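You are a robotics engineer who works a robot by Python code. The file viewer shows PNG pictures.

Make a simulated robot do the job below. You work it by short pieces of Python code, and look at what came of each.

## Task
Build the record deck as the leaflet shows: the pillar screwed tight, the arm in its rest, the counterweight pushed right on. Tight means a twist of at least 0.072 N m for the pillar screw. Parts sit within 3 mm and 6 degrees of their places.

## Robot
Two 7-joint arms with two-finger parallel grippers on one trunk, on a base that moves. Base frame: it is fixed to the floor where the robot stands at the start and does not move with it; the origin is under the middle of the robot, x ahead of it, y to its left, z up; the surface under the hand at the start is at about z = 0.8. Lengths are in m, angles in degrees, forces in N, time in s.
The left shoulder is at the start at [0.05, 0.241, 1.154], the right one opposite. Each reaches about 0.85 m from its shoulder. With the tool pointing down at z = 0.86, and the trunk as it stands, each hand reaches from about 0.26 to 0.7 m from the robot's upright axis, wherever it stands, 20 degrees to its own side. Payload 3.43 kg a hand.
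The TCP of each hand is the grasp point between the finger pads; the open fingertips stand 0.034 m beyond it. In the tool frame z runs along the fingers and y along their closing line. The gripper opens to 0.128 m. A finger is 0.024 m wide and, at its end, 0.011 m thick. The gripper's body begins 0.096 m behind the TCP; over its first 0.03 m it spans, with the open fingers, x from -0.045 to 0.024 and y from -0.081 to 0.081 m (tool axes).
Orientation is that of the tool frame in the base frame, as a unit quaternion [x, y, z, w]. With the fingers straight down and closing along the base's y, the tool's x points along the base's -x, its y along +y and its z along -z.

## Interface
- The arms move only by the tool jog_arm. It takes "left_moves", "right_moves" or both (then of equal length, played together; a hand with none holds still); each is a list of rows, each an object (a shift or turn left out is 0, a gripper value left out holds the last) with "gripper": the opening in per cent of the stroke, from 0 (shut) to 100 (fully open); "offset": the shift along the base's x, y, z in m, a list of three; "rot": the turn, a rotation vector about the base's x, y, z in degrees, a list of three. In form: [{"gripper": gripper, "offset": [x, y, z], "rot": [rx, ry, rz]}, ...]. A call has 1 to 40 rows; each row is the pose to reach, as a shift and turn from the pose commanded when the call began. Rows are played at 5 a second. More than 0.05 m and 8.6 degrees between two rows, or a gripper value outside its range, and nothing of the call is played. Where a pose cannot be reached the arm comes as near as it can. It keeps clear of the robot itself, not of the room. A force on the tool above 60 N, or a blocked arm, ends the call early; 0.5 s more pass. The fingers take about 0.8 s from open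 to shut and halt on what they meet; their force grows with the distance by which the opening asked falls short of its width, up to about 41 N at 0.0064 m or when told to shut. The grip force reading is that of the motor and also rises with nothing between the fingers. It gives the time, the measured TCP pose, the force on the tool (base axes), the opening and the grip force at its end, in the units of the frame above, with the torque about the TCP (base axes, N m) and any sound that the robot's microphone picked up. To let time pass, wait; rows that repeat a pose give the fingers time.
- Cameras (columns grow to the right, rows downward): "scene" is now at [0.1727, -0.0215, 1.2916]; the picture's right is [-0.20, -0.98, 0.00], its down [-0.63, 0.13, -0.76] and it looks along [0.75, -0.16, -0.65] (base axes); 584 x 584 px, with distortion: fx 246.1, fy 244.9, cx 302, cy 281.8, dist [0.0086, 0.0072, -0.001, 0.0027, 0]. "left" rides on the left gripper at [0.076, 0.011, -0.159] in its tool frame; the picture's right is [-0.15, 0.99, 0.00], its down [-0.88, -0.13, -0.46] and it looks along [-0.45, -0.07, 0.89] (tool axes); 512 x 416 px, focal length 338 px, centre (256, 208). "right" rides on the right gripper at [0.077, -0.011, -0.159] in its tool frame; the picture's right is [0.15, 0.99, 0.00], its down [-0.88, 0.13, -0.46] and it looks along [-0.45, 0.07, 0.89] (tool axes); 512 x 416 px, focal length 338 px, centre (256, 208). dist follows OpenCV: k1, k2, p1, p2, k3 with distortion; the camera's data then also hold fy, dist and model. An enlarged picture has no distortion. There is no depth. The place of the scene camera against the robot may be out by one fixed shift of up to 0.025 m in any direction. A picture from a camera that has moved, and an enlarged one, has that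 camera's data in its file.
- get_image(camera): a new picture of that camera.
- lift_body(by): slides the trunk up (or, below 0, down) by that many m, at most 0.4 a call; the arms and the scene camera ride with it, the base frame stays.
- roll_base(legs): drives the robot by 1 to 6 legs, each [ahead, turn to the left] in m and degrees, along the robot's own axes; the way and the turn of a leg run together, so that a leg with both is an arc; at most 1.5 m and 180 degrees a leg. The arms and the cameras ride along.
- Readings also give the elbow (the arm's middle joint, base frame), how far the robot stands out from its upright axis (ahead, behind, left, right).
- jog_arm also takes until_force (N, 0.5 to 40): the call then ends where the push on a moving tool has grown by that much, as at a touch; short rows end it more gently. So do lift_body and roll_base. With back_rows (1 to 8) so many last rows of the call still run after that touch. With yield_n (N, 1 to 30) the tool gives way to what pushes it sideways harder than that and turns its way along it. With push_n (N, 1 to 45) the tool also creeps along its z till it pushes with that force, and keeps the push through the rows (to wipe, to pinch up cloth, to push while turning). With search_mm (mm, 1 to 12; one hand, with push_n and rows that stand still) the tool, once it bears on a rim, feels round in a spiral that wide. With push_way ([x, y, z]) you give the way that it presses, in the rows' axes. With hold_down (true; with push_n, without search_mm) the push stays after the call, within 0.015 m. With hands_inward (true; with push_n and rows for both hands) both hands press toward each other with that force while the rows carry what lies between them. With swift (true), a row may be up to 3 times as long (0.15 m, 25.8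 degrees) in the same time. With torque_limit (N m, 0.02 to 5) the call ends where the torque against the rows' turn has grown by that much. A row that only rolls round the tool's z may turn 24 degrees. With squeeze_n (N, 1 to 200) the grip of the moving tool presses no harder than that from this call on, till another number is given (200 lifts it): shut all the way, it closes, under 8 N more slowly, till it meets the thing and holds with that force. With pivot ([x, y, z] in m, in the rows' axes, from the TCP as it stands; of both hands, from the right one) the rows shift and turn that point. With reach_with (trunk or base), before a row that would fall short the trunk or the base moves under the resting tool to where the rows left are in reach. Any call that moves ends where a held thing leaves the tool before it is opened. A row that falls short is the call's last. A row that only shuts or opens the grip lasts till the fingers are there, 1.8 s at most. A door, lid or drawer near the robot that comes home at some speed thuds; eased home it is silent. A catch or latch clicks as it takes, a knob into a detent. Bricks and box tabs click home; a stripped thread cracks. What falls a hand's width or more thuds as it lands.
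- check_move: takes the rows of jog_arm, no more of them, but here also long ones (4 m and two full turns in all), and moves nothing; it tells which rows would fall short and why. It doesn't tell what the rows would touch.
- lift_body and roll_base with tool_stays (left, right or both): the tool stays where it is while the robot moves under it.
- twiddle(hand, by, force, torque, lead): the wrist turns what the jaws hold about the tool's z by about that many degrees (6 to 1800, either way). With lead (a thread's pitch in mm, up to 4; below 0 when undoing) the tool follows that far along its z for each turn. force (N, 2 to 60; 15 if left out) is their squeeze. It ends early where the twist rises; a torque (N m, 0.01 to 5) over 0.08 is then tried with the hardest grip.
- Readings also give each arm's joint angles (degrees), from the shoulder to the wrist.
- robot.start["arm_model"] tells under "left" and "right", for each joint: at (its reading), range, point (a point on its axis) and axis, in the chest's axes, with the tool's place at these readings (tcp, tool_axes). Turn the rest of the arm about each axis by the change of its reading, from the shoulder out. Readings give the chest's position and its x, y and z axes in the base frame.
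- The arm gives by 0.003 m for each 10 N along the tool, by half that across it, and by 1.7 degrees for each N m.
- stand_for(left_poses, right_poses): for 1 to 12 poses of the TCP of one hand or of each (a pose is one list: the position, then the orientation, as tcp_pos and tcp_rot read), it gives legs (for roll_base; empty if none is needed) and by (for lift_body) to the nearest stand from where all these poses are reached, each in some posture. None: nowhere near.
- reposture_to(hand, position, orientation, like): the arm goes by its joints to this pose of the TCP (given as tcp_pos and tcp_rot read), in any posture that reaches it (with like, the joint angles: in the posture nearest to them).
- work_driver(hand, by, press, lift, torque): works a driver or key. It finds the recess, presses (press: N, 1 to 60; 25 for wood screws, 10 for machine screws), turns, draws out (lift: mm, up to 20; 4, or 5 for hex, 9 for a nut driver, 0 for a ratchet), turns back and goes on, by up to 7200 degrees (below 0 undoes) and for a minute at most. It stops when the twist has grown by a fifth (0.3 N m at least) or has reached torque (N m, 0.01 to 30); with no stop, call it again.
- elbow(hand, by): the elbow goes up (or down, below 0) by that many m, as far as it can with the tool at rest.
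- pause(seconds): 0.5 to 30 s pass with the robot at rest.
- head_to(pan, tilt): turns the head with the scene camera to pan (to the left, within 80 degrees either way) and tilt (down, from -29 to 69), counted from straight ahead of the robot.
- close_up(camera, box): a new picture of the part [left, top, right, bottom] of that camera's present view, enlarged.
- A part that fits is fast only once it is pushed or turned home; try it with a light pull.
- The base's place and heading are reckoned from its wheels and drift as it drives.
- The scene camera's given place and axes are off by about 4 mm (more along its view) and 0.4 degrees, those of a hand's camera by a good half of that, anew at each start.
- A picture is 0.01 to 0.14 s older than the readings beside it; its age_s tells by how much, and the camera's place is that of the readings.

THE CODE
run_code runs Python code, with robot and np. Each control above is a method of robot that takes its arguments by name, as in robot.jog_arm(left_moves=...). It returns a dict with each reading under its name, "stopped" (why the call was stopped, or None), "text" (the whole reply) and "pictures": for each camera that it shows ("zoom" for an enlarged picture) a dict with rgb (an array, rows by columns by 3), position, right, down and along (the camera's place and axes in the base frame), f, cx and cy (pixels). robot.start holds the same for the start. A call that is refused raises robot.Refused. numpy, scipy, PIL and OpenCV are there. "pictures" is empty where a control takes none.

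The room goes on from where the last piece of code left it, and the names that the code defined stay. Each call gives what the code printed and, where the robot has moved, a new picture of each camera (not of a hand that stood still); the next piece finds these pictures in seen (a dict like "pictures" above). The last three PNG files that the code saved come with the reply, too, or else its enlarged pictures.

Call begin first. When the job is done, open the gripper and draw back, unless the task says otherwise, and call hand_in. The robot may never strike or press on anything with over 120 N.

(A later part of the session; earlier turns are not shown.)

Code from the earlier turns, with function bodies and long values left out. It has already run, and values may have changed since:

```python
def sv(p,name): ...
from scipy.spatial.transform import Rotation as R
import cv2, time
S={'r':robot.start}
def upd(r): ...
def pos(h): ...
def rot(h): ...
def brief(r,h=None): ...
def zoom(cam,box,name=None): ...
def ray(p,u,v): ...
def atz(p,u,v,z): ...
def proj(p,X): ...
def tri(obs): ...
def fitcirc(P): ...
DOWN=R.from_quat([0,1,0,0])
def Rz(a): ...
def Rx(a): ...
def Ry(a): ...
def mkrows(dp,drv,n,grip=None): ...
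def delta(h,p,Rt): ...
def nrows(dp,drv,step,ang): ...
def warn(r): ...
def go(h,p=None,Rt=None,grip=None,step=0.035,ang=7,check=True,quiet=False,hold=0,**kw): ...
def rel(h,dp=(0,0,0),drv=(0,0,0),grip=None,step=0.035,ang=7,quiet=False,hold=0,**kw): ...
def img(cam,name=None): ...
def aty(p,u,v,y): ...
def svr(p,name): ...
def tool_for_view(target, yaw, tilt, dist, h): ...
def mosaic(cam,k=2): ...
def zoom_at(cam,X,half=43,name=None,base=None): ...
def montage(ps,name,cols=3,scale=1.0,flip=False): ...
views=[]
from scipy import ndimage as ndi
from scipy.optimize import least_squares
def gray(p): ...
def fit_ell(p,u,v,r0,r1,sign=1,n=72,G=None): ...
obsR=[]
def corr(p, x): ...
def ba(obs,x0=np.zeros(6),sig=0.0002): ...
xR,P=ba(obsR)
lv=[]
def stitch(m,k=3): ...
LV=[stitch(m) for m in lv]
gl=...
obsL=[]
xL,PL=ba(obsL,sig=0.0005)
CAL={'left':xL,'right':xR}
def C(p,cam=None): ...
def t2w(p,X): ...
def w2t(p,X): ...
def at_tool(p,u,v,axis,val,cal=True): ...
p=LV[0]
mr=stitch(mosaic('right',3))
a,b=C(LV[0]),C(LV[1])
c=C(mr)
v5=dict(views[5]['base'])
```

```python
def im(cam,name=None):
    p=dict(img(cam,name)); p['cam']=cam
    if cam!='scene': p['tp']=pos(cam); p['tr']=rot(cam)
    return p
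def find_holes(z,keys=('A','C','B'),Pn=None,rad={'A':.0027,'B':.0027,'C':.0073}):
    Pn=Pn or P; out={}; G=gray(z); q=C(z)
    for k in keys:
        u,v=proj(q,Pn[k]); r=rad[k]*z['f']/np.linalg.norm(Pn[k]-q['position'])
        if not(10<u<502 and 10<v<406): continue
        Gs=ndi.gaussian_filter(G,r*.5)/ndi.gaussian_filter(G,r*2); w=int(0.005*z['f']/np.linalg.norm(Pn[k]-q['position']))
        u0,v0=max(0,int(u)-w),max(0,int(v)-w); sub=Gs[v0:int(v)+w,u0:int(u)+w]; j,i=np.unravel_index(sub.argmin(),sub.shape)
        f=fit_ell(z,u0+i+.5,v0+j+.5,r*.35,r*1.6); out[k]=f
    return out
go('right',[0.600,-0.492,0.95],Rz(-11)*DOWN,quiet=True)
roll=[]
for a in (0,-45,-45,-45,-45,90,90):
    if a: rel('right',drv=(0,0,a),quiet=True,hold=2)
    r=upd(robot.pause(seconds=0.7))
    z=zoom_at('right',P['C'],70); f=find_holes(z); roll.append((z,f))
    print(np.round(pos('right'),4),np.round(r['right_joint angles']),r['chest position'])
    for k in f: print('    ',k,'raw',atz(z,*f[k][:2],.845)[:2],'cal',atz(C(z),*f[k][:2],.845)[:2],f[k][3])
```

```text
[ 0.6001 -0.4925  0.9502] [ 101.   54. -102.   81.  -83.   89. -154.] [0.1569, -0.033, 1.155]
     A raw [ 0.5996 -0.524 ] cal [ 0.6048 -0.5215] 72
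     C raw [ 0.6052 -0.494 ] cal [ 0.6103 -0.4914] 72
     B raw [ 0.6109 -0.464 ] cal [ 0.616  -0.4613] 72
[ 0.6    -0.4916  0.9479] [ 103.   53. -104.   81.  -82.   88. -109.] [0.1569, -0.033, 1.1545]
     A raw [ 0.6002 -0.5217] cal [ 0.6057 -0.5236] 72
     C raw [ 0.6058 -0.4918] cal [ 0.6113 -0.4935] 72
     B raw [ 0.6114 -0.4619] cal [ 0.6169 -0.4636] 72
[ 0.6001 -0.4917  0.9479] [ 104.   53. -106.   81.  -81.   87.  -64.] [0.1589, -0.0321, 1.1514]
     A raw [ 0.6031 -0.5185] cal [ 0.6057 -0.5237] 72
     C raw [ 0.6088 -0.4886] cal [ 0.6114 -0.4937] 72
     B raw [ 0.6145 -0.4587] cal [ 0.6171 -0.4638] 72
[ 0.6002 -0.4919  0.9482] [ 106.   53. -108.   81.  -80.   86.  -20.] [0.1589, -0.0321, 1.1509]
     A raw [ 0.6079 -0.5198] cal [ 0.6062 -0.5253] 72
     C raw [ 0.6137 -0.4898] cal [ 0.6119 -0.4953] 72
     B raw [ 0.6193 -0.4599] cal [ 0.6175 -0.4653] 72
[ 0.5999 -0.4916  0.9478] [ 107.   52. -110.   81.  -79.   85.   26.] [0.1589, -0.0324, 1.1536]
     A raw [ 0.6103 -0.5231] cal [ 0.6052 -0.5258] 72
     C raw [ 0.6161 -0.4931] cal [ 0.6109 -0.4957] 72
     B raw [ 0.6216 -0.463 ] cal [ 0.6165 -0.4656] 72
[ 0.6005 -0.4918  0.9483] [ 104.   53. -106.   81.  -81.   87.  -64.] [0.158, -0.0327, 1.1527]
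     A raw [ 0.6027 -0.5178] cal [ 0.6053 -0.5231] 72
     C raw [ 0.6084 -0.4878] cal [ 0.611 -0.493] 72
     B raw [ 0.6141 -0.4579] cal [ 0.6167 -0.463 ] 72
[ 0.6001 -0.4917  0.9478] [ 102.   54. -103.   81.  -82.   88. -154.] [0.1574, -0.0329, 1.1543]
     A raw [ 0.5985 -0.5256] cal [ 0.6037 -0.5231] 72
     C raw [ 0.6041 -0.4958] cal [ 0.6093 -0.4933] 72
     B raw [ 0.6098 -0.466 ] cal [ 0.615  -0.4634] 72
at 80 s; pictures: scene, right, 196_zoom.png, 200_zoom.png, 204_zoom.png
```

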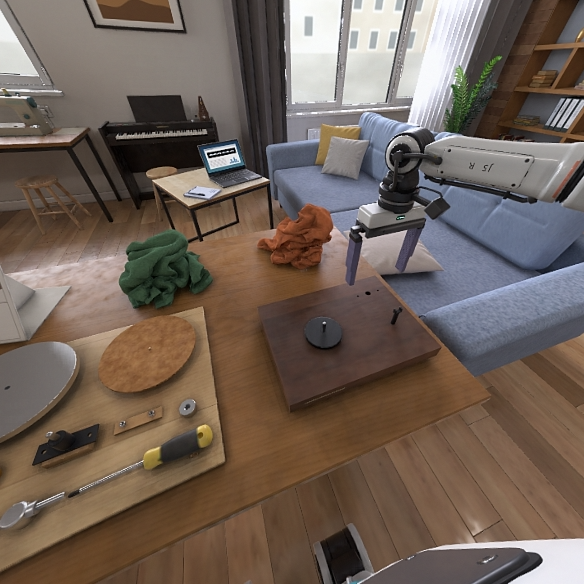

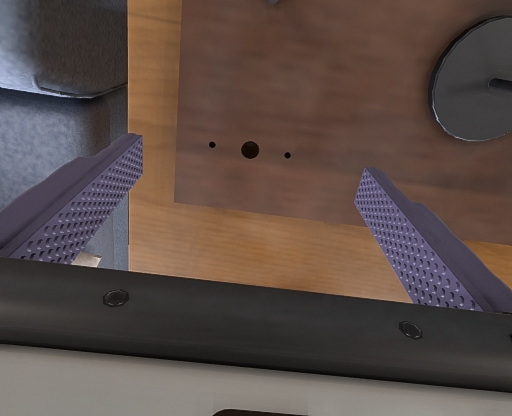

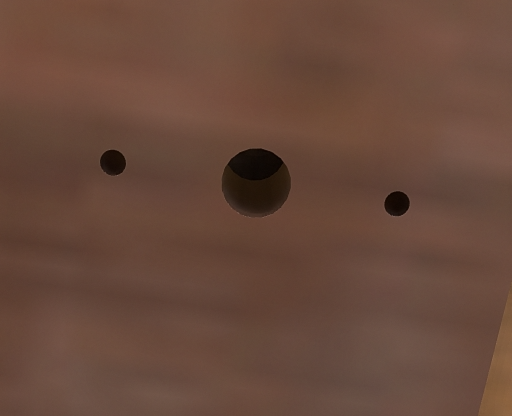

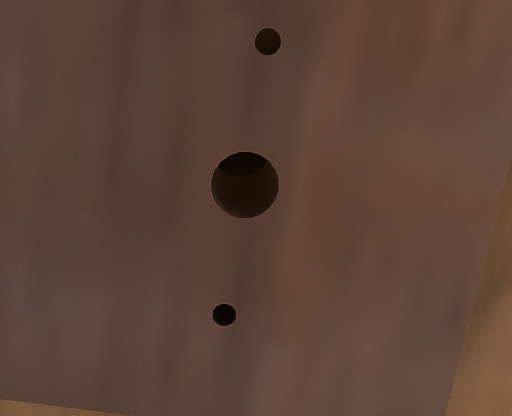

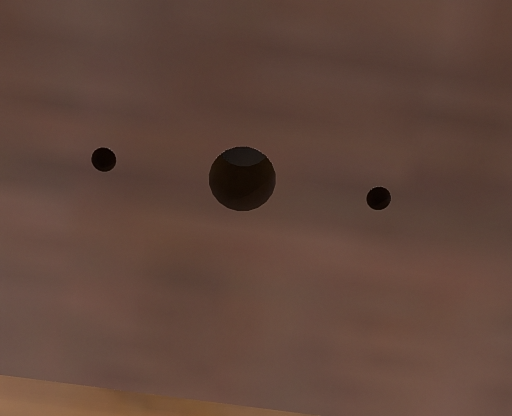

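```python
for z,f in roll[:4]:
    print(w2t(z,z['position'])*1000, z['tr'].inv().apply(z['along']),z['tr'].inv().apply(z['right']))
r=upd(robot.jog_arm(left_moves=[{'gripper':0}],right_moves=[{'gripper':0,'offset':[0,0,0.0]}])); brief(r)
zr=zoom_at('right',pos('right')+rot('right').apply([0,0,0.01]),80,'a.png')
zl=zoom_at('left',pos('left')+rot('left').apply([0,0,0.01]),80,'b.png')
for z in (zr,zl):
    print([proj(z,t2w(z,X)) for X in ([.012,0,.034],[-.012,0,.034],[.012,0,0])])
    print([proj(C(z),t2w(z,X)) for X in ([.012,0,.034],[-.012,0,.034],[.012,0,0])])
```

```text
[  76.7751   -9.1424 -159.3965] [-0.4516  0.0675  0.8897] [ 0.1455  0.9894 -0.0011]
[  76.7472  -10.4832 -159.5535] [-0.4506  0.067   0.8903] [ 0.1466  0.9892 -0.0004]
[  77.825   -11.2023 -159.5228] [-0.4503  0.0672  0.8903] [0.1484 0.989  0.0003]
[  77.5751  -10.2238 -160.0425] [-0.4491  0.0638  0.8911] [0.1447 0.9895 0.002 ]
left pos [0.5844, 0.2287, 1.0272] rot [0.341, 0.936, -0.027, 0.085] F [-0.9, -0.9, 0.1] T [0.0, 0.0, -0.03] w 0.0002 gf 31.4
right pos [0.6001, -0.4917, 0.9478] rot [0.094, 0.996, 0.001, 0.001] F [-0.9, 0.1, -0.3] T [-0.03, 0.05, 0.03] w 0.0 gf 28.6
stopped None t 82.6
[array([265.8266,  96.3112]), array([247.7017, 212.153 ]), array([266.6777, 166.4405])]
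[array([251.0881,  70.5224]), array([233.4751, 188.5246]), array([249.4881, 136.9859])]
[array([247.635 ,  97.9205]), array([265.7526, 214.0615]), array([246.9008, 166.7479])]
[array([265.4608,  92.3237]), array([281.9813, 208.8885]), array([269.1472, 159.0973])]
at 83 s; pictures: scene, right, left, a.png, b.png
```

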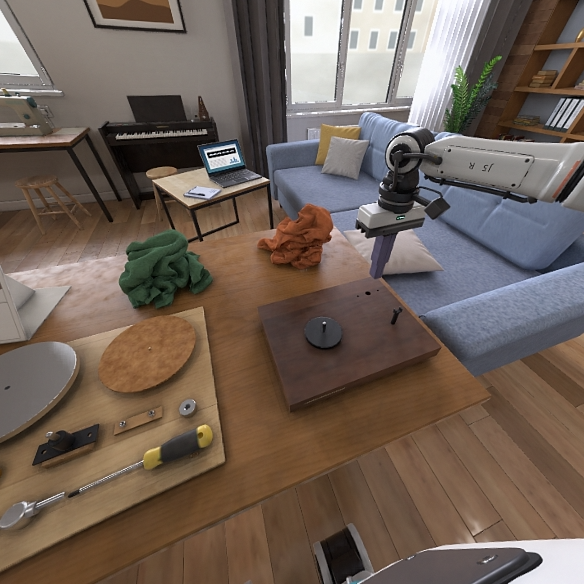

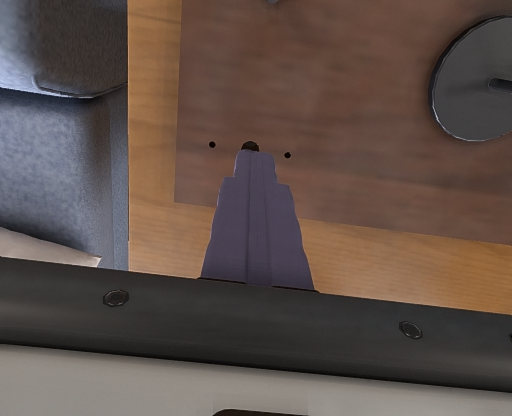

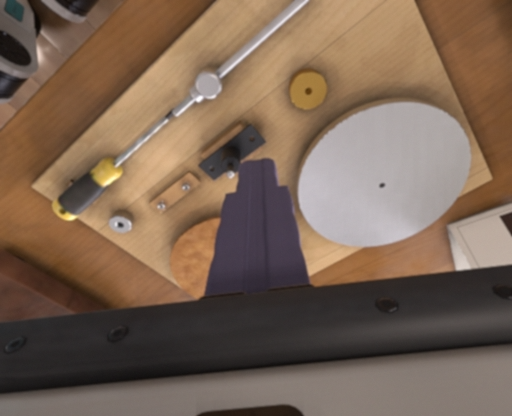

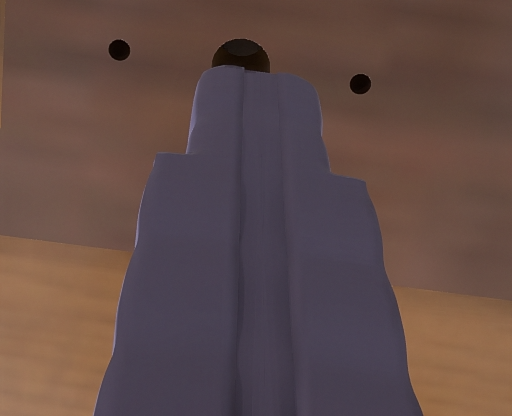

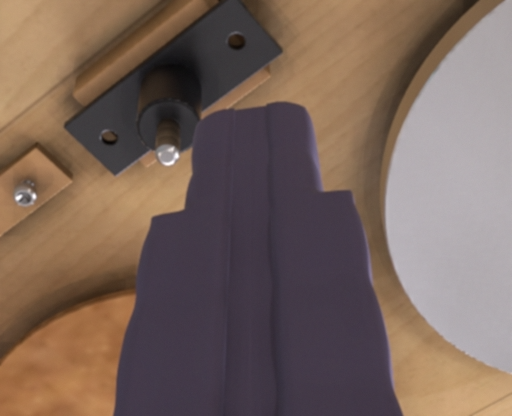

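```python
def Mof(p):
    M=np.c_[p['right'],p['down'],p['along']]; U,_,Vt=np.linalg.svd(M); return R.from_matrix(U@Vt)
NOM={}
for h,ps in (('right',views+[z for z,f in roll]+[mr]),('left',LV)):
    t=np.array([w2t(p,p['position']) for p in ps]); Rm=R.concatenate([p['tr'].inv()*Mof(p) for p in ps])
    NOM[h]=(t.mean(0),Rm.mean()); print(h,t.mean(0)*1e3,t.std(0)*1e3,Rm.mean().as_matrix().T,np.degrees((Rm*Rm.mean().inv()).as_rotvec().std(0)))
# left mirrors right
Mr=NOM['right'][1].as_matrix(); Sy=np.diag([1,-1,1]); Ml=Sy@Mr@np.diag([-1,1,1])
NOM['right']=(np.array([.0768,-.0108,-.1592]),NOM['right'][1]); NOM['left']=(np.array([.0764,.0108,-.1592]),R.concatenate([R.from_matrix(Ml),NOM['left'][1]]).mean(weights=[2,1]))
def fused(p):
    t,Rm=NOM[p['cam']]; R2=Mof(p)*Rm.inv(); Rf=R.concatenate([R2,p['tr']]).mean()
    return 0.5*(p['tp']+np.array(p['position'])-Rf.apply(t)),Rf
def camat(p,tp,tr,mount):
    t,Rm=mount; q=dict(p); q['position']=tp+tr.apply(t); q['right'],q['down'],q['along']=(tr*Rm).as_matrix().T; q['tp']=tp; q['tr']=tr; return q
def mnt(h,x): return NOM[h][0]+x[:3],NOM[h][1]*R.from_rotvec(x[3:6])
def pj(q,X):
    d=np.array(X)-q['position']; z=d@q['along']; return np.array([q['cx']+q['f']*(d@q['right'])/z,q['cy']+q['f']*(d@q['down'])/z])
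def ba2(h,obs,P0,fing,sig):
    keys=sorted(P0); vs=[]; 
    for o in obs:
        if not any(o[0] is v for v in vs): vs.append(o[0])
    F=[fused(v) for v in vs]; idx=[[o[0] is v for v in vs].index(True) for o in obs]; nk=len(keys)
    def res(v):
        mo=mnt(h,v[:6]); X=v[9:9+3*nk].reshape(-1,3); D=v[9+3*nk:].reshape(-1,6)
        qs=[camat(vs[i],F[i][0]+D[i,:3],R.from_rotvec(D[i,3:])*F[i][1],mo) for i in range(len(vs))]; out=[]
        for o,i in zip(obs,idx):
            Xk=X[keys.index(o[1])]; out+=list((pj(qs[i],Xk)-o[2:4])/qs[i]['f']*np.linalg.norm(Xk-qs[i]['position'])/sig)
        q=camat(fing[0],np.zeros(3),R.identity(),mo)
        for (sx,sy),uv in zip([(1,-1),(-1,-1),(1,1),(-1,1)],fing[1]):
            out+=list((pj(q,[sx*v[6],sy*v[7],v[8]])-uv)/q['f']*.2/0.0003)
        return np.r_[out,(v[6]-.0118)/.0005,(v[7]-.0655)/.001,(v[8]-.034)/.001,v[:3]/.003,v[3:6]/np.radians(.3),(D/np.r_[[.0005]*3,[np.radians(.1)]*3]).ravel()]
    s=least_squares(res,np.r_[np.zeros(6),.0118,.0655,.034,np.ravel([P0[k] for k in keys]),np.zeros(6*len(vs))],x_scale=1e-3,loss='soft_l1')
    print(h,'mount',s.x[:3]*1e3,np.degrees(s.x[3:6]),'finger',s.x[6:9]*1e3,'rms',np.sqrt((s.fun**2).mean())); n=2*len(obs)
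    print(' finger res',s.fun[n:n+8]*.3); print(' pose dev',np.round(s.x[9+3*nk:].reshape(-1,6)[:,:3]*1e3,1).tolist())
    return mnt(h,s.x[:6]),dict(zip(keys,s.x[9:9+3*nk].reshape(-1,3)))
obsR2=obsR+[(z,k,f[k][0],f[k][1]) for z,f in roll for k in f]
MOUNT={}
MOUNT['right'],P2=ba2('right',obsR2,P,(mr,[(427,406),(428,524),(1097,503),(1062,605)]),0.00008); print(P2)
MOUNT['left'],PL2=ba2('left',obsL,PL,(LV[0],[(453,524),(483,625),(1099,435),(1100,541)]),0.0004); print(PL2)
```

```text
right [  77.206   -10.5268 -159.2492] [0.6495 0.8216 0.6838] [[ 0.1465  0.9892 -0.    ]
 [-0.8806  0.1304 -0.4555]
 [-0.4506  0.0667  0.8902]] [0.0885 0.0518 0.0909]
left [  76.8506   11.1275 -159.5344] [0.701  0.8431 0.7976] [[-0.1477  0.989   0.0008]
 [-0.8806 -0.1311 -0.4553]
 [-0.4502 -0.068   0.8903]] [0.0839 0.0649 0.0435]
right mount [-5.4679  0.5102  3.8553] [-0.1641  0.3192  0.1171] finger [11.7065 64.9595 33.0108] rms 0.46121752482606854
 finger res [-0.0003  0.0542 -0.0862 -0.4422 -0.232  -0.3713  0.1387  0.3241]
 pose dev [[-0.2, -0.1, 0.2], [-0.1, 0.1, -1.0], [0.8, -0.2, 0.3], [-0.0, -0.7, 0.0], [0.5, -0.1, 0.1], [-0.4, 0.2, -0.0], [0.1, -0.5, -0.2], [-0.1, 0.4, 0.1], [0.1, 0.0, 0.0], [-0.3, 0.4, -0.1], [-0.2, 0.3, -0.2], [0.1, -0.4, -0.0], [0.2, 0.2, 0.4]]
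{'A': array([ 0.6043, -0.5238,  0.8453]), 'B': array([ 0.6154, -0.4648,  0.8453]), 'C': array([ 0.6099, -0.4943,  0.8451])}
left mount [ 1.3276 -1.0688 -0.5036] [-0.0589 -0.037  -0.0281] finger [11.5099 65.2298 33.6901] rms 0.6057014196660636
 finger res [ 0.0221  0.162   0.1825 -0.165   0.2073 -0.3006 -0.0093  0.1153]
 pose dev [[-0.4, -0.9, 0.2], [0.5, 0.0, 0.0], [0.1, 0.0, 0.1], [0.4, 0.3, -0.3], [-0.7, 0.1, -0.0]]
{'hub': array([0.5518, 0.1989, 0.8313]), 'mat': array([0.7381, 0.0159, 0.8301]), 'pin': array([0.6189, 0.153 , 0.869 ]), 'plat': array([0.7759, 0.2434, 0.8401]), 'puck': array([0.6335, 0.2599, 0.8246]), 's1': array([0.6067, 0.079 , 0.8194]), 's2': array([0.5997, 0.0341, 0.8182])}
at 83 s; pictures: none, as the robot has not moved
```

```python
def V(p):
    if p['cam']=='scene': return p
    return camat(p,*fused(p),MOUNT[p['cam']])
def TL(p): return camat(p,np.zeros(3),R.identity(),MOUNT[p['cam']])
C=lambda p,cam=None: V(p)
def tool_pt(p,u,v,axis,val):
    o,d=ray(TL(p),u,v); return o+d*(val-o[axis])/d[axis]
def zoom_at(cam,X,half=43,name=None,base=None,tool=False):
    if base is None: base=im(cam)
    u,v=proj(TL(base) if tool else V(base),X)
    W,H=(512,416) if cam!='scene' else (584,584)
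    hv=half*H/W
    u=min(max(u,half),W-half); v=min(max(v,hv),H-hv)
    p=dict(zoom(cam,[u-half,v-hv,u+half,v+hv],name)); p['cam']=cam
    if cam!='scene': p['tp']=pos(cam); p['tr']=rot(cam)
    return p
def gp(w): return float(np.clip(w/0.128*100,0,100))
P=P2; PL=PL2
go('right',[0.56,-0.36,1.03],Rz(-25)*DOWN,grip=gp(0.06),quiet=True)
go('left',[0.50,0.30,1.08],Rz(-11)*DOWN,grip=100,quiet=True)
r=upd(robot.roll_base(legs=[[0,17]])); print(r['text'])
upd(robot.head_to(pan=-10,tilt=42));
```

```text
CHECK: left hand would fall short: row 5 (row 5: joint 6 at its end (1 is at the shoulder); short by 0.017 m and 5.0 degrees; another posture of the arm reaches the last pose; with reach_with the robot looks for a place from which the rows are in reach)
Traceback (most recent call last):
  File "code26", line 21, in <module>
    go('left',[0.50,0.30,1.08],Rz(-11)*DOWN,grip=100,quiet=True)
    ~~^^^^^^^^^^^^^^^^^^^^^^^^^^^^^^^^^^^^^^^^^^^^^^^^^^^^^^^^^^
  File "code9", line 27, in go
    if 'fall short' in t and 'no row' not in t: print('CHECK:',t); raise RuntimeError('short')
                                                                   ^^^^^^^^^^^^^^^^^^^^^^^^^^^
RuntimeError: short
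at 84 s; pictures: scene, right
```

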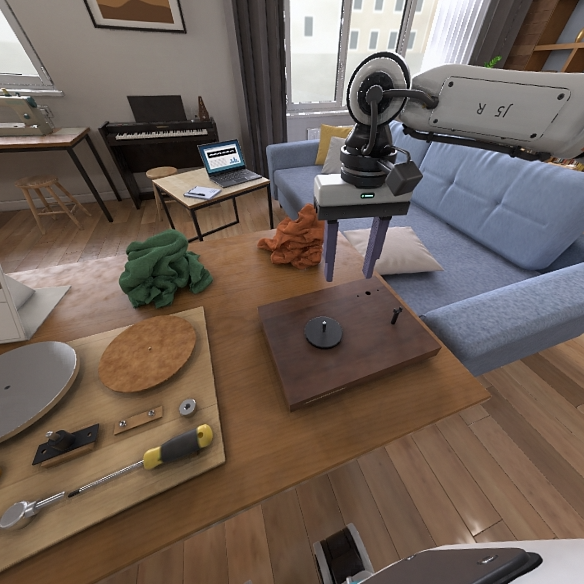

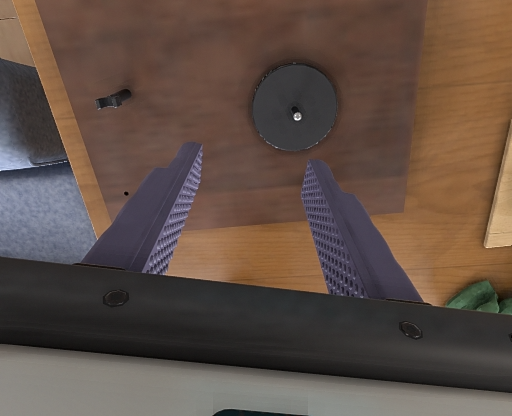

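```python
go('left',[0.60,0.32,1.05],Rz(-11)*DOWN,grip=100,quiet=True)
r=upd(robot.roll_base(legs=[[0,17]])); print(r['text'])
upd(robot.head_to(pan=-10,tilt=42));
```

```text
time_s: 87.3
left_tcp_pos: [0.4708, 0.4394, 1.0518]
left_tcp_rot: [-0.059, 0.998, -0.002, -0.001]
left_force: [-1.1, 0.3, 0.4]
left_torque: [0.02, 0.02, 0.0]
left_grip_width: 0.1278
left_gripper_force: 0.1
left_joint angles: [126.5, 81.8, -104.8, 107.5, 101.9, -108.9, 27.4]
left_elbow: [0.1978, 0.5199, 1.1858]
right_tcp_pos: [0.6407, -0.2199, 1.0356]
right_tcp_rot: [0.061, 0.998, 0.001, 0.001]
right_force: [0.8, -1.4, 0.4]
right_torque: [-0.01, 0.01, 0.01]
right_grip_width: 0.0604
right_gripper_force: 0.0
right_joint angles: [112.3, 48.4, -98.4, 99.5, -74.1, 95.7, -115.7]
right_elbow: [0.4635, -0.4596, 1.2351]
trunk travel left (down, up): [-0.325, 0.076]
robot x, y, heading: [0.1546, -0.0301, 6.7]
stands out: [0.506, 0.28, 0.606, 0.525]
chest position: [0.158, -0.0323, 1.1541]
chest axes: [[0.9936, 0.1126, 0.0], [-0.1126, 0.9936, -0.0001], [0.0, 0.0001, 1.0]]
head pan, tilt: [-19.9, 42.0]
at 88 s; pictures: scene, right, left
```

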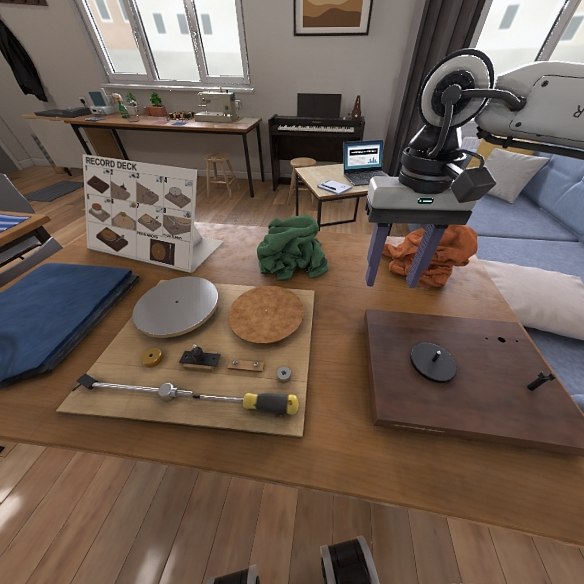

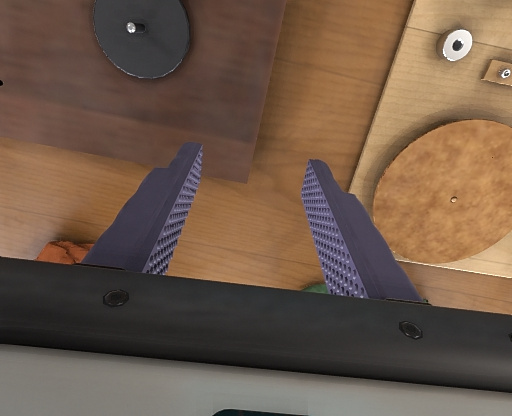

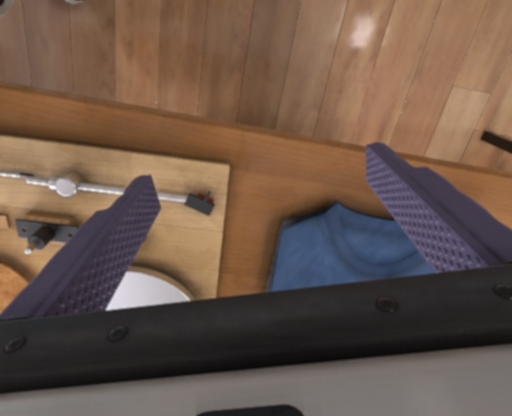

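```python
go('right',[0.60,0.05,1.0],Rz(-60)*DOWN,quiet=True)
go('right',[0.619,0.153,0.955],Rz(-99)*DOWN,grip=gp(0.05),hold=2)
z1=zoom_at('right',[0.619,0.153,0.835],80,'a.png')
z1s=zoom_at('right',[0.603,0.056,0.82],50,'b.png')
```

```text
right pos [0.6191, 0.1553, 0.9498] rot [0.761, 0.649, 0.003, 0.001] F [-0.2, -0.1, 0.5] T [0.05, 0.01, -0.02] w 0.0503 gf 0.0
stopped None t 92.8
at 93 s; pictures: scene, right, a.png, b.png
```

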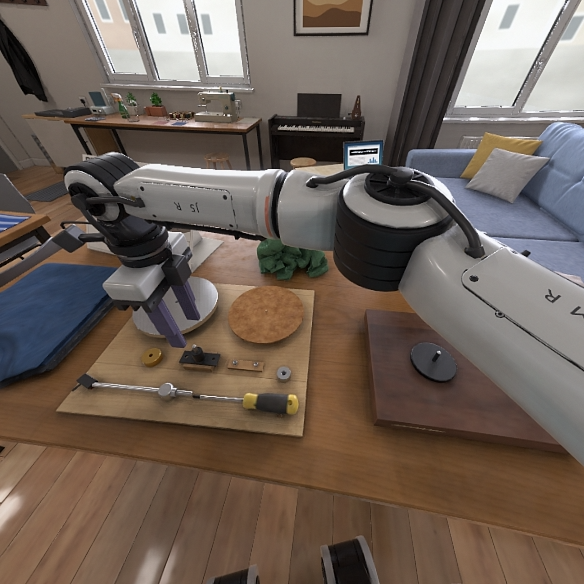

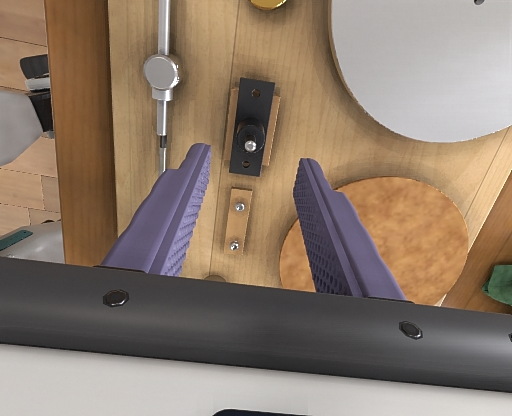

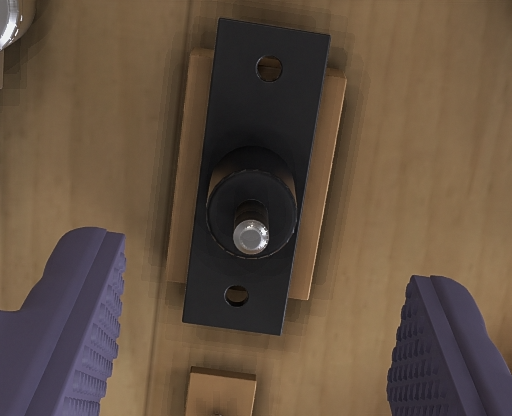

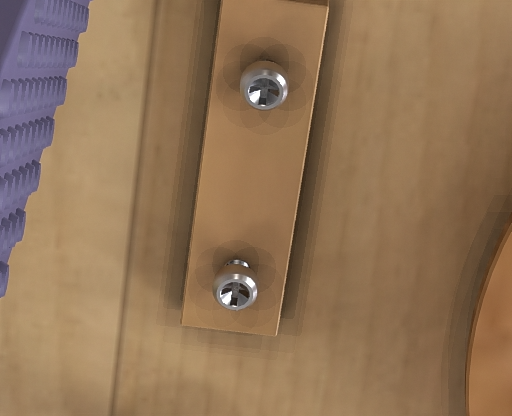

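```python
r=upd(robot.pause(seconds=1)); brief(r,'right')
def pair_depth(p,uv1,uv2,L):
    # tool-frame z at which two pixels are L apart (plane normal to tool z)
    from scipy.optimize import brentq
    z=brentq(lambda z: np.linalg.norm(tool_pt(p,*uv1,2,z)-tool_pt(p,*uv2,2,z))-L,-0.1,0.6)
    return tool_pt(p,*uv1,2,z),tool_pt(p,*uv2,2,z)
f1=fit_ell(z1,269,68.5,8,18,sign=0); f2=fit_ell(z1,236.5,296,7,16,sign=0); print(f1,f2)
a,b=pair_depth(z1,f1[:2],f2[:2],0.060); print(a,b,(a+b)/2,np.degrees(np.arctan2(*(a-b)[[1,0]])))
q=V(z1); print(t2w(q,a),t2w(q,b))
cen=(a+b)/2
print('pin top',tool_pt(z1,251,238,0,cen[0]),'cyl top',tool_pt(z1,251.5,214,0,cen[0]))
print('corners',[tool_pt(z1,u,v,2,cen[2])*1e3 for u,v in[(219,18),(331,35),(281,335),(182,323)]])
print('hole d',f1[2][1]/z1['f']*np.linalg.norm(a-MOUNT['right'][0]))
print('cyl d',np.linalg.norm(tool_pt(z1,206,208,2,cen[2]-.026)-tool_pt(z1,297,220,2,cen[2]-.026)))
print('head d',np.linalg.norm(tool_pt(z1s,241,86,2,cen[2]+.008)-tool_pt(z1s,288.5,91,2,cen[2]+.008)))
```

```text
right pos [0.6192, 0.1555, 0.9501] rot [0.76, 0.65, 0.003, 0.001] F [0.7, -0.4, -0.3] T [0.03, -0.02, -0.04] w 0.0503 gf 0.0
stopped None t 93.8
(270.1328430175781, 70.30891418457031, (23.656553268432617, 25.628292083740234), 55) (237.10848999023438, 296.2065124511719, (20.927104949951172, 24.104995727539062), 56)
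[ 0.0293 -0.002   0.1259] [-0.0307 -0.0022  0.1259] [-0.0007 -0.0021  0.1259] 0.17836002853967783
[0.6228 0.1846 0.8245] [0.6131 0.1254 0.8244]
pin top [-0.0007 -0.0022  0.0823] cyl top [-0.0007 -0.0023  0.1019]
corners [array([ 39.5961, -16.1545, 125.9087]), array([ 39.7375,  11.5335, 125.9087]), array([-40.2048,  11.4295, 125.9087]), array([-40.6489, -16.2717, 125.9087])]
hole d 0.006732267109619917
cyl d 0.022006731881778308
head d 0.008945528149265447
at 94 s; pictures: scene
```

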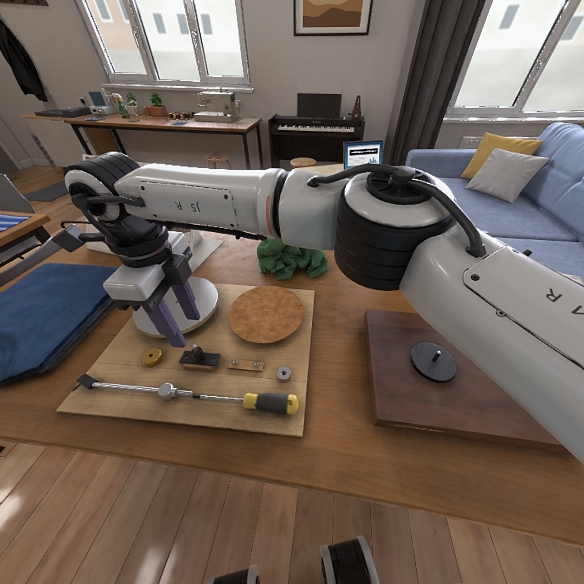

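```python
def settle(t=0.6): return upd(robot.pause(seconds=t))
def relt(h,d,**kw): return rel(h,rot(h).apply(d),**kw)
def level(h):
    z=rot(h).apply([0,0,1]); ax=np.cross(z,[0,0,-1]); return np.degrees(ax)
d=rot('right').apply(cen)-np.array([0,0,-0.060])
rel('right',d,level('right'),grip=gp(0.040),step=0.02,hold=2); settle()
z2=zoom_at('right',[0,0,0.06],100,'a.png',tool=True)
for X in([.03,0,.06],[-.03,0,.06],[0,0,.06-.0436]): print(proj(TL(z2),X))
```

```text
right pos [0.6187, 0.151, 0.885] rot [0.76, 0.65, 0.0, -0.002] F [-0.8, 0.2, 0.9] T [0.02, 0.0, 0.03] w 0.0394 gf 0.0
stopped None t 95.1
[272.686   90.5782]
[239.2203 311.2733]
[254.8605 272.9281]
at 96 s; pictures: scene, right, a.png
```

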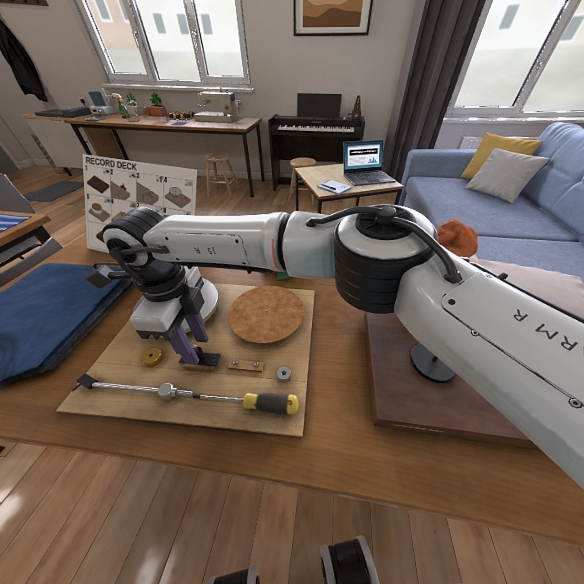

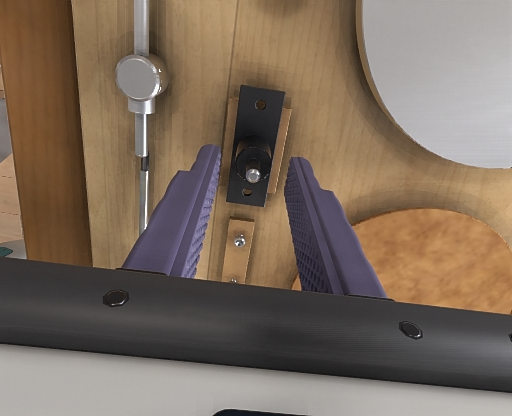

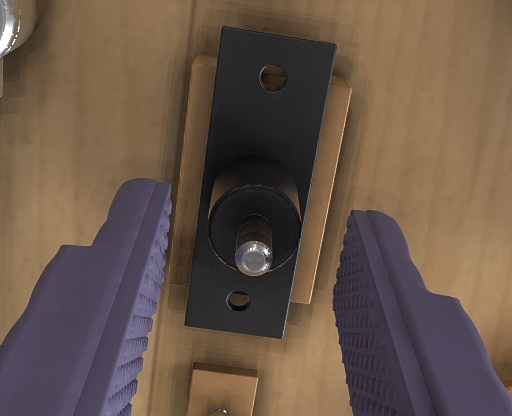

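```python
def plate_in_tool(z,g1,g2,r=(8,19)):
    f1=fit_ell(z,*g1,*r,sign=0); f2=fit_ell(z,*g2,r[0]*.85,r[1]*.85,sign=0)
    a,b=pair_depth(z,f1[:2],f2[:2],0.060); c=(a+b)/2; ang=np.degrees(np.arctan2(*(a-b)[[1,0]]))
    print('holes px',np.round(f1[:2],1),np.round(f2[:2],1),f1[3],f2[3],'centre mm',c*1e3,'ang',round(ang,2)); return c,ang
c,ang=plate_in_tool(z2,(273,78),(238.5,300.5))
p0=pos('right'); d=rot('right').apply([c[0],c[1],c[2]-0.039]); print('want',p0+d)
rel('right',[d[0],d[1],0],hold=2); 
rel('right',[0,0,d[2]],step=0.008,hold=2); settle()
z2=zoom_at('right',[0,0,0.039],110,'a.png',tool=True)
for X in([.03,0,.039],[-.03,0,.039],[0,0,.039-.0436]): print(proj(TL(z2),X))
c,ang=plate_in_tool(z2,proj(TL(z2),[.03,0,.039]),proj(TL(z2),[-.03,0,.039]))
```

```text
holes px [274.1  78.4] [239.4 302.5] 54 59 centre mm [ 3.0436 -0.2568 59.1284] ang 0.2
want [0.619  0.1541 0.8653]
right pos [0.6164, 0.1545, 0.8873] rot [0.76, 0.65, 0.0, -0.002] F [-0.2, 0.5, 0.7] T [0.01, -0.01, -0.05] w 0.0394 gf 0.1
stopped None t 96.4
right pos [0.6184, 0.1553, 0.8674] rot [0.76, 0.65, 0.0, -0.002] F [-0.2, 0.5, -0.6] T [-0.04, -0.02, -0.03] w 0.0394 gf 0.1
stopped None t 97.5
[272.7647  92.966 ]
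[239.564  308.5219]
[254.9804 279.8681]
holes px [273.7  91.6] [240.4 306.3] 56 56 centre mm [ 0.0914  0.2117 40.2447] ang 0.05
at 98 s; pictures: scene, right, a.png
```

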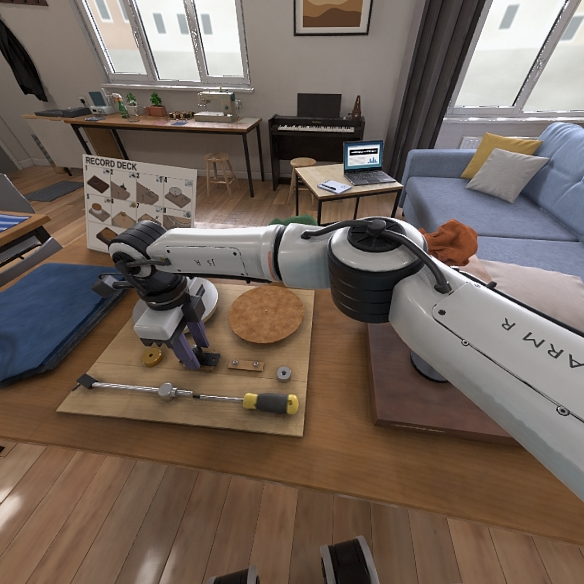

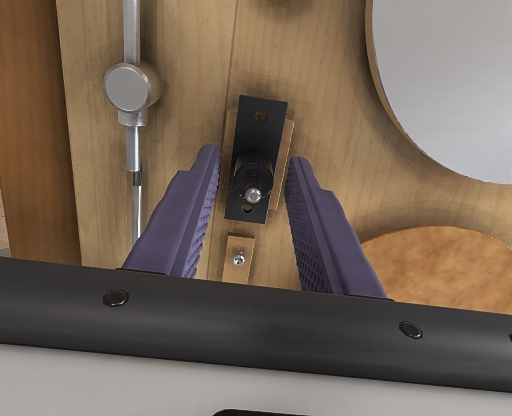

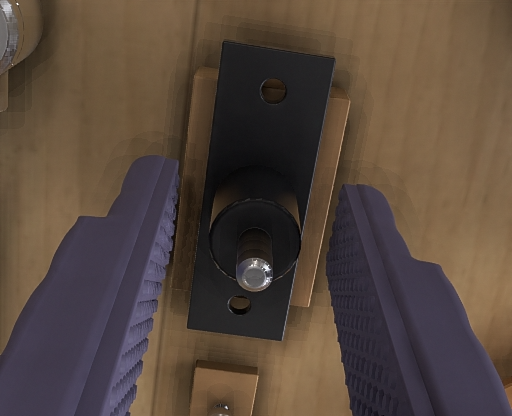

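```python
rel('right',[0,0,-0.001],quiet=True)
rel('right',grip=0,squeeze_n=30); settle()
brief(S['r'],'right')
rel('right',[0,0,0.02],step=0.004)
rel('right',[0,0,0.06],step=0.015); settle(1); brief(S['r'],'right')
z3=zoom_at('right',[0,0,0.039],110,'a.png',tool=True)
c,ang=plate_in_tool(z3,proj(TL(z3),[.03,0,.039]),proj(TL(z3),[-.03,0,.039]))
zoom_at('scene',pos('right')+[0,0,-0.04],45,'b.png');
```

```text
right pos [0.6172, 0.1559, 0.8657] rot [0.76, 0.649, 0.001, -0.001] F [0.3, -0.7, -1.1] T [0.0, -0.01, 0.02] w 0.0207 gf 21.9
stopped None t 100.8
right pos [0.6172, 0.1559, 0.8657] rot [0.76, 0.649, 0.001, -0.001] F [0.2, 0.4, 0.3] T [-0.04, 0.0, 0.03] w 0.0207 gf 21.8
stopped None t 101.4
right pos [0.6175, 0.1567, 0.8874] rot [0.76, 0.65, 0.0, -0.002] F [0.2, 0.0, -1.0] T [-0.01, -0.03, 0.01] w 0.0207 gf 21.6
stopped None t 102.9
right pos [0.6167, 0.1552, 0.948] rot [0.76, 0.65, 0.0, -0.002] F [-0.2, -0.1, 0.0] T [0.03, 0.03, -0.02] w 0.0207 gf 21.9
stopped None t 104.1
right pos [0.6167, 0.1552, 0.9476] rot [0.76, 0.65, 0.0, -0.002] F [-0.3, 1.0, -1.3] T [-0.05, -0.01, -0.02] w 0.0207 gf 21.9
stopped None t 105.1
holes px [272.5  89.8] [239.1 306.1] 72 52 centre mm [ 0.7265 -0.2054 39.0293] ang 0.03
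at 105 s; pictures: scene, right, a.png, b.png
```

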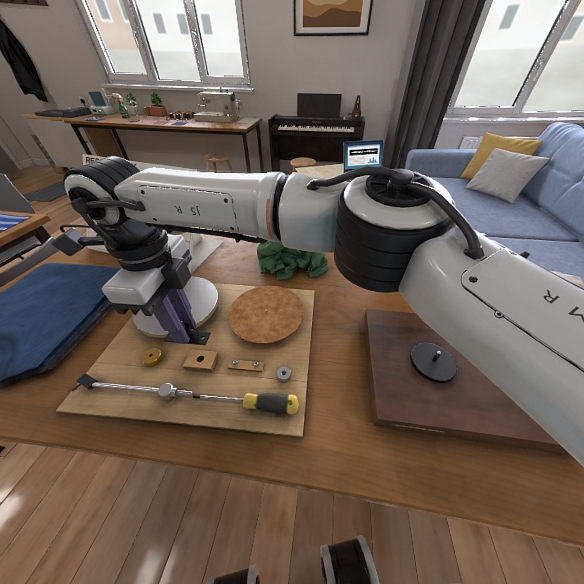

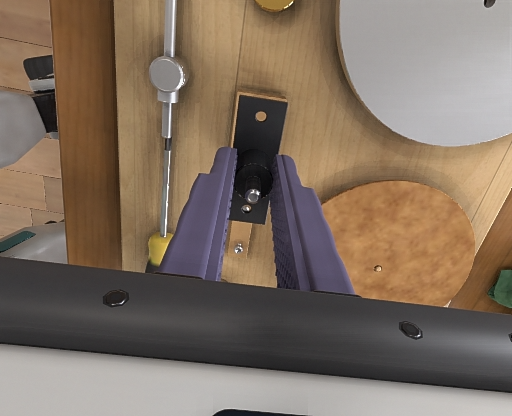

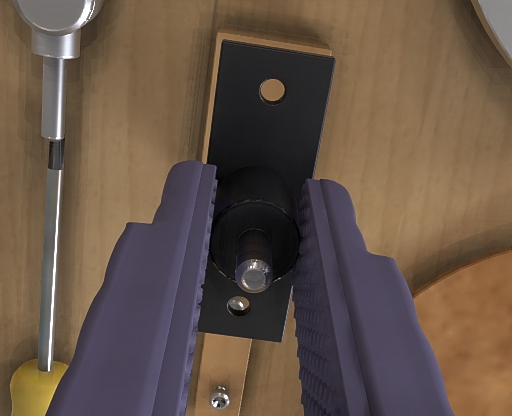

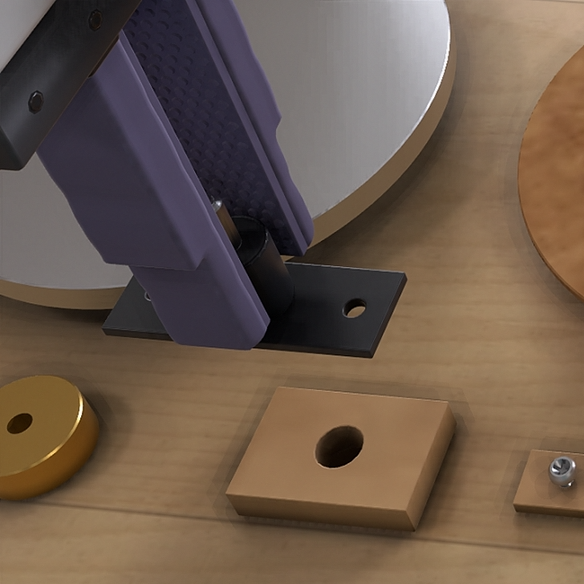

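```python
PIL_T=c.copy(); PIL_A=ang
go('right',[0.60,0.10,1.0],None,quiet=True)
YAW=-100.65; ey=np.array([np.cos(np.radians(79.35)),np.sin(np.radians(79.35)),0]); ex=np.array([ey[1],-ey[0],0])
go('right',P['C']-0.06*ey+[0,0,0.155],Rz(YAW)*DOWN,quiet=True,step=0.03,hold=2); settle()
go('right',P['C']-0.075*ey+[0,0,0.085],Rz(YAW)*DOWN,hold=2,step=0.02); settle()
upd(robot.head_to(pan=-55,tilt=42))
z4=zoom_at('right',P['C'],90,'a.png')
print([proj(V(z4),P[k]) for k in 'ACB'])
```

```text
right pos [0.5944, -0.5692, 0.9302] rot [0.771, 0.637, 0.002, -0.003] F [0.4, -0.1, 0.1] T [-0.02, -0.04, 0.02] w 0.0207 gf 21.5
stopped None t 113.2
[array([234.3064, 224.5886]), array([255.5256,  81.7462]), array([279.5825, -80.3254])]
at 115 s; pictures: scene, right, a.png
```

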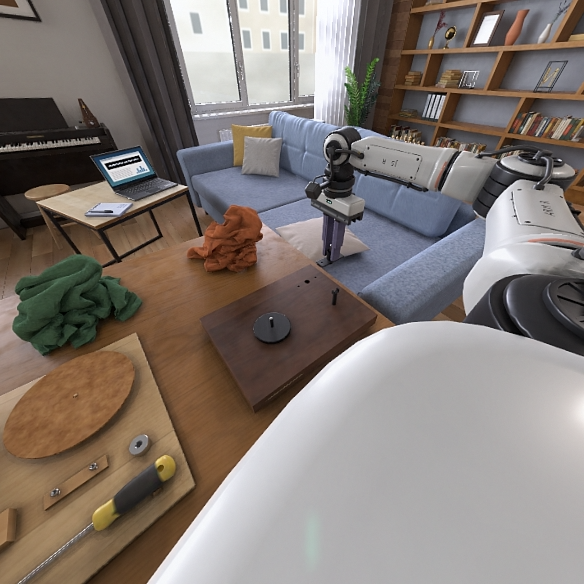

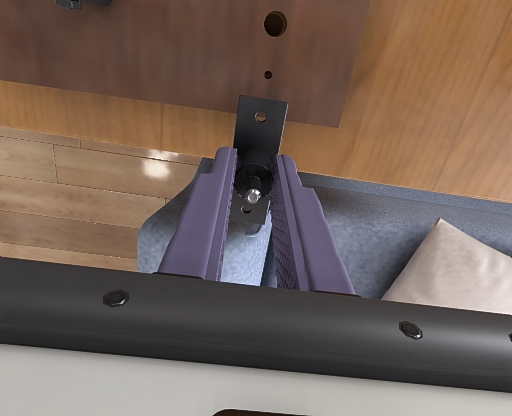

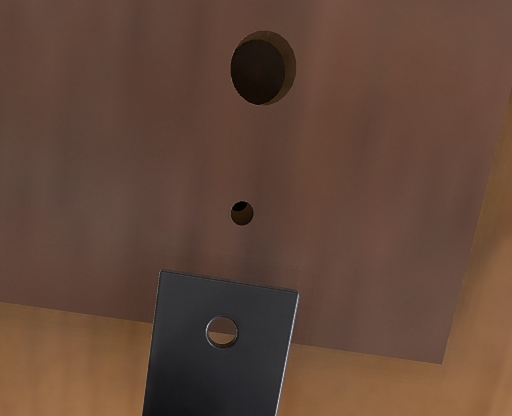

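```python
fC=fit_ell(z4,263.5,67,22,46); fA=fit_ell(z4,242,213,5,18); print(fC,fA)
cC,cA=pair_depth(z4,fC[:2],fA[:2],0.030); print(cC,cA,'ang',np.degrees(np.arctan2(*(cC-cA)[[1,0]])))
e1,e2=tool_pt(z4,445,364,2,cC[2]),tool_pt(z4,510,98,2,cC[2]); print('edge ang',np.degrees(np.arctan2(*(e2-e1)[[1,0]])))
q=V(z4); print('world',t2w(q,cC),t2w(q,cA), atz(q,*fC[:2],.845))
```

```text
(263.5143127441406, 68.06695556640625, (65.4195327758789, 75.07330322265625), 69) (242.2081756591797, 213.44882202148438, (22.63153839111328, 24.05220603942871), 72)
[0.0786 0.0024 0.0839] [0.0486 0.0027 0.0839] ang -0.48126086412163543
edge ang -1.0035881700402904
world [ 0.6116 -0.4918  0.8468] [ 0.6062 -0.5213  0.8467] [ 0.6117 -0.4917  0.845 ]
at 115 s; pictures: none, as the robot has not moved
```

```python
lv_=level('right'); print(lv_)
d=rot('right').apply([cC[0]-PIL_T[0]-0.014,cC[1]-PIL_T[1],0]); d[2]=0
rel('right',d,lv_+[0,0,0.5],step=0.02,hold=1,quiet=True)
rel('right',[0,0,-0.020],step=0.01,hold=2); settle(); brief(S['r'],'right')
z5=zoom_at('right',[0.035,0,0.05],50,'a.png',tool=True)
print(proj(TL(z5),[PIL_T[0]+.044,PIL_T[1],0.064]))
zoom_at('scene',P['C']+[0,0,0.01],30,'b.png');
```

```text
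[-0.3226  0.0307  0.    ]
right pos [0.6072, -0.5074, 0.9108] rot [0.769, 0.64, -0.001, -0.001] F [0.3, -0.1, -0.8] T [-0.01, -0.02, -0.01] w 0.0207 gf 22.0
stopped None t 117.6
right pos [0.6072, -0.5074, 0.911] rot [0.769, 0.64, 0.0, 0.0] F [0.6, 0.2, -1.1] T [0.0, 0.03, 0.02] w 0.0207 gf 22.3
stopped None t 118.2
[264.9412 104.1763]
at 118 s; pictures: scene, right, a.png, b.png
```

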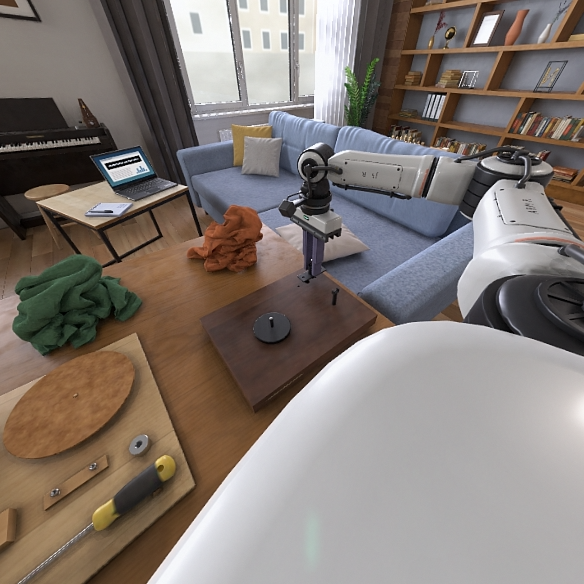

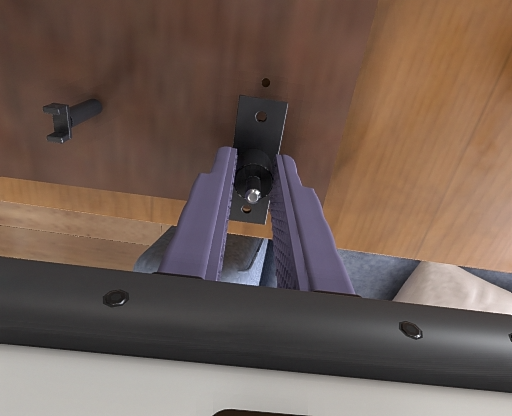

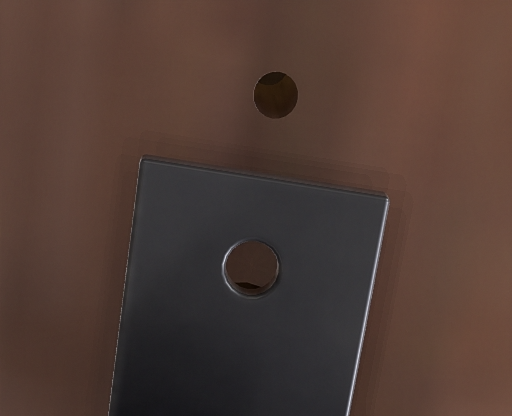

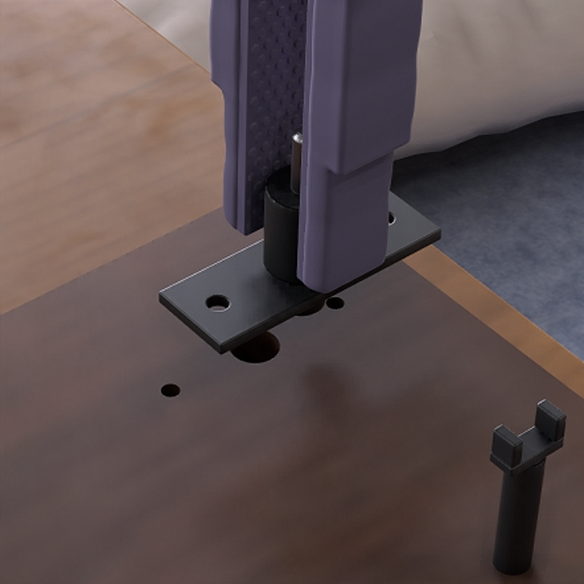

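```python
fB=fit_ell(z5,276,95,12,32); cB=tool_pt(z5,*fB[:2],2,0.0645); print(fB,cB)
d=rot('right').apply([cB[0]-0.030-PIL_T[0],cB[1]-PIL_T[1],0]); d[2]=0
rel('right',d,step=0.008,hold=2,quiet=True)
r=rel('right',[0,0,-0.018],step=0.002,until_force=4); settle(); brief(S['r'],'right')
z6=zoom_at('right',[0.03,0,0.04],42,'a.png',tool=True)
zoom_at('scene',P['C']+[0,0,0.01],30,'b.png');
```

```text
(275.9134521484375, 95.21245574951172, (43.82579040527344, 46.778385162353516), 72) [0.0459 0.001  0.0645]
  >> stopped in row 7 (right hand): the force on the tool changed by as much as was asked; the commanded pose now lies on the row's line, as far along as the tool got
right pos [0.6114, -0.4919, 0.9006] rot [0.769, 0.64, -0.001, -0.001] F [-0.5, -0.5, -0.2] T [0.02, 0.03, -0.01] w 0.0207 gf 22.0
stopped stopped in row 7 (right hand): the force on the tool changed by as much as was asked; the commanded pose now lies on the row's line, as far along as the tool got t 121.1
right pos [0.6115, -0.4919, 0.9006] rot [0.769, 0.64, -0.001, -0.001] F [-0.2, 0.5, -0.7] T [0.0, 0.04, 0.0] w 0.0207 gf 22.4
stopped None t 121.7
at 122 s; pictures: scene, right, a.png, b.png
```

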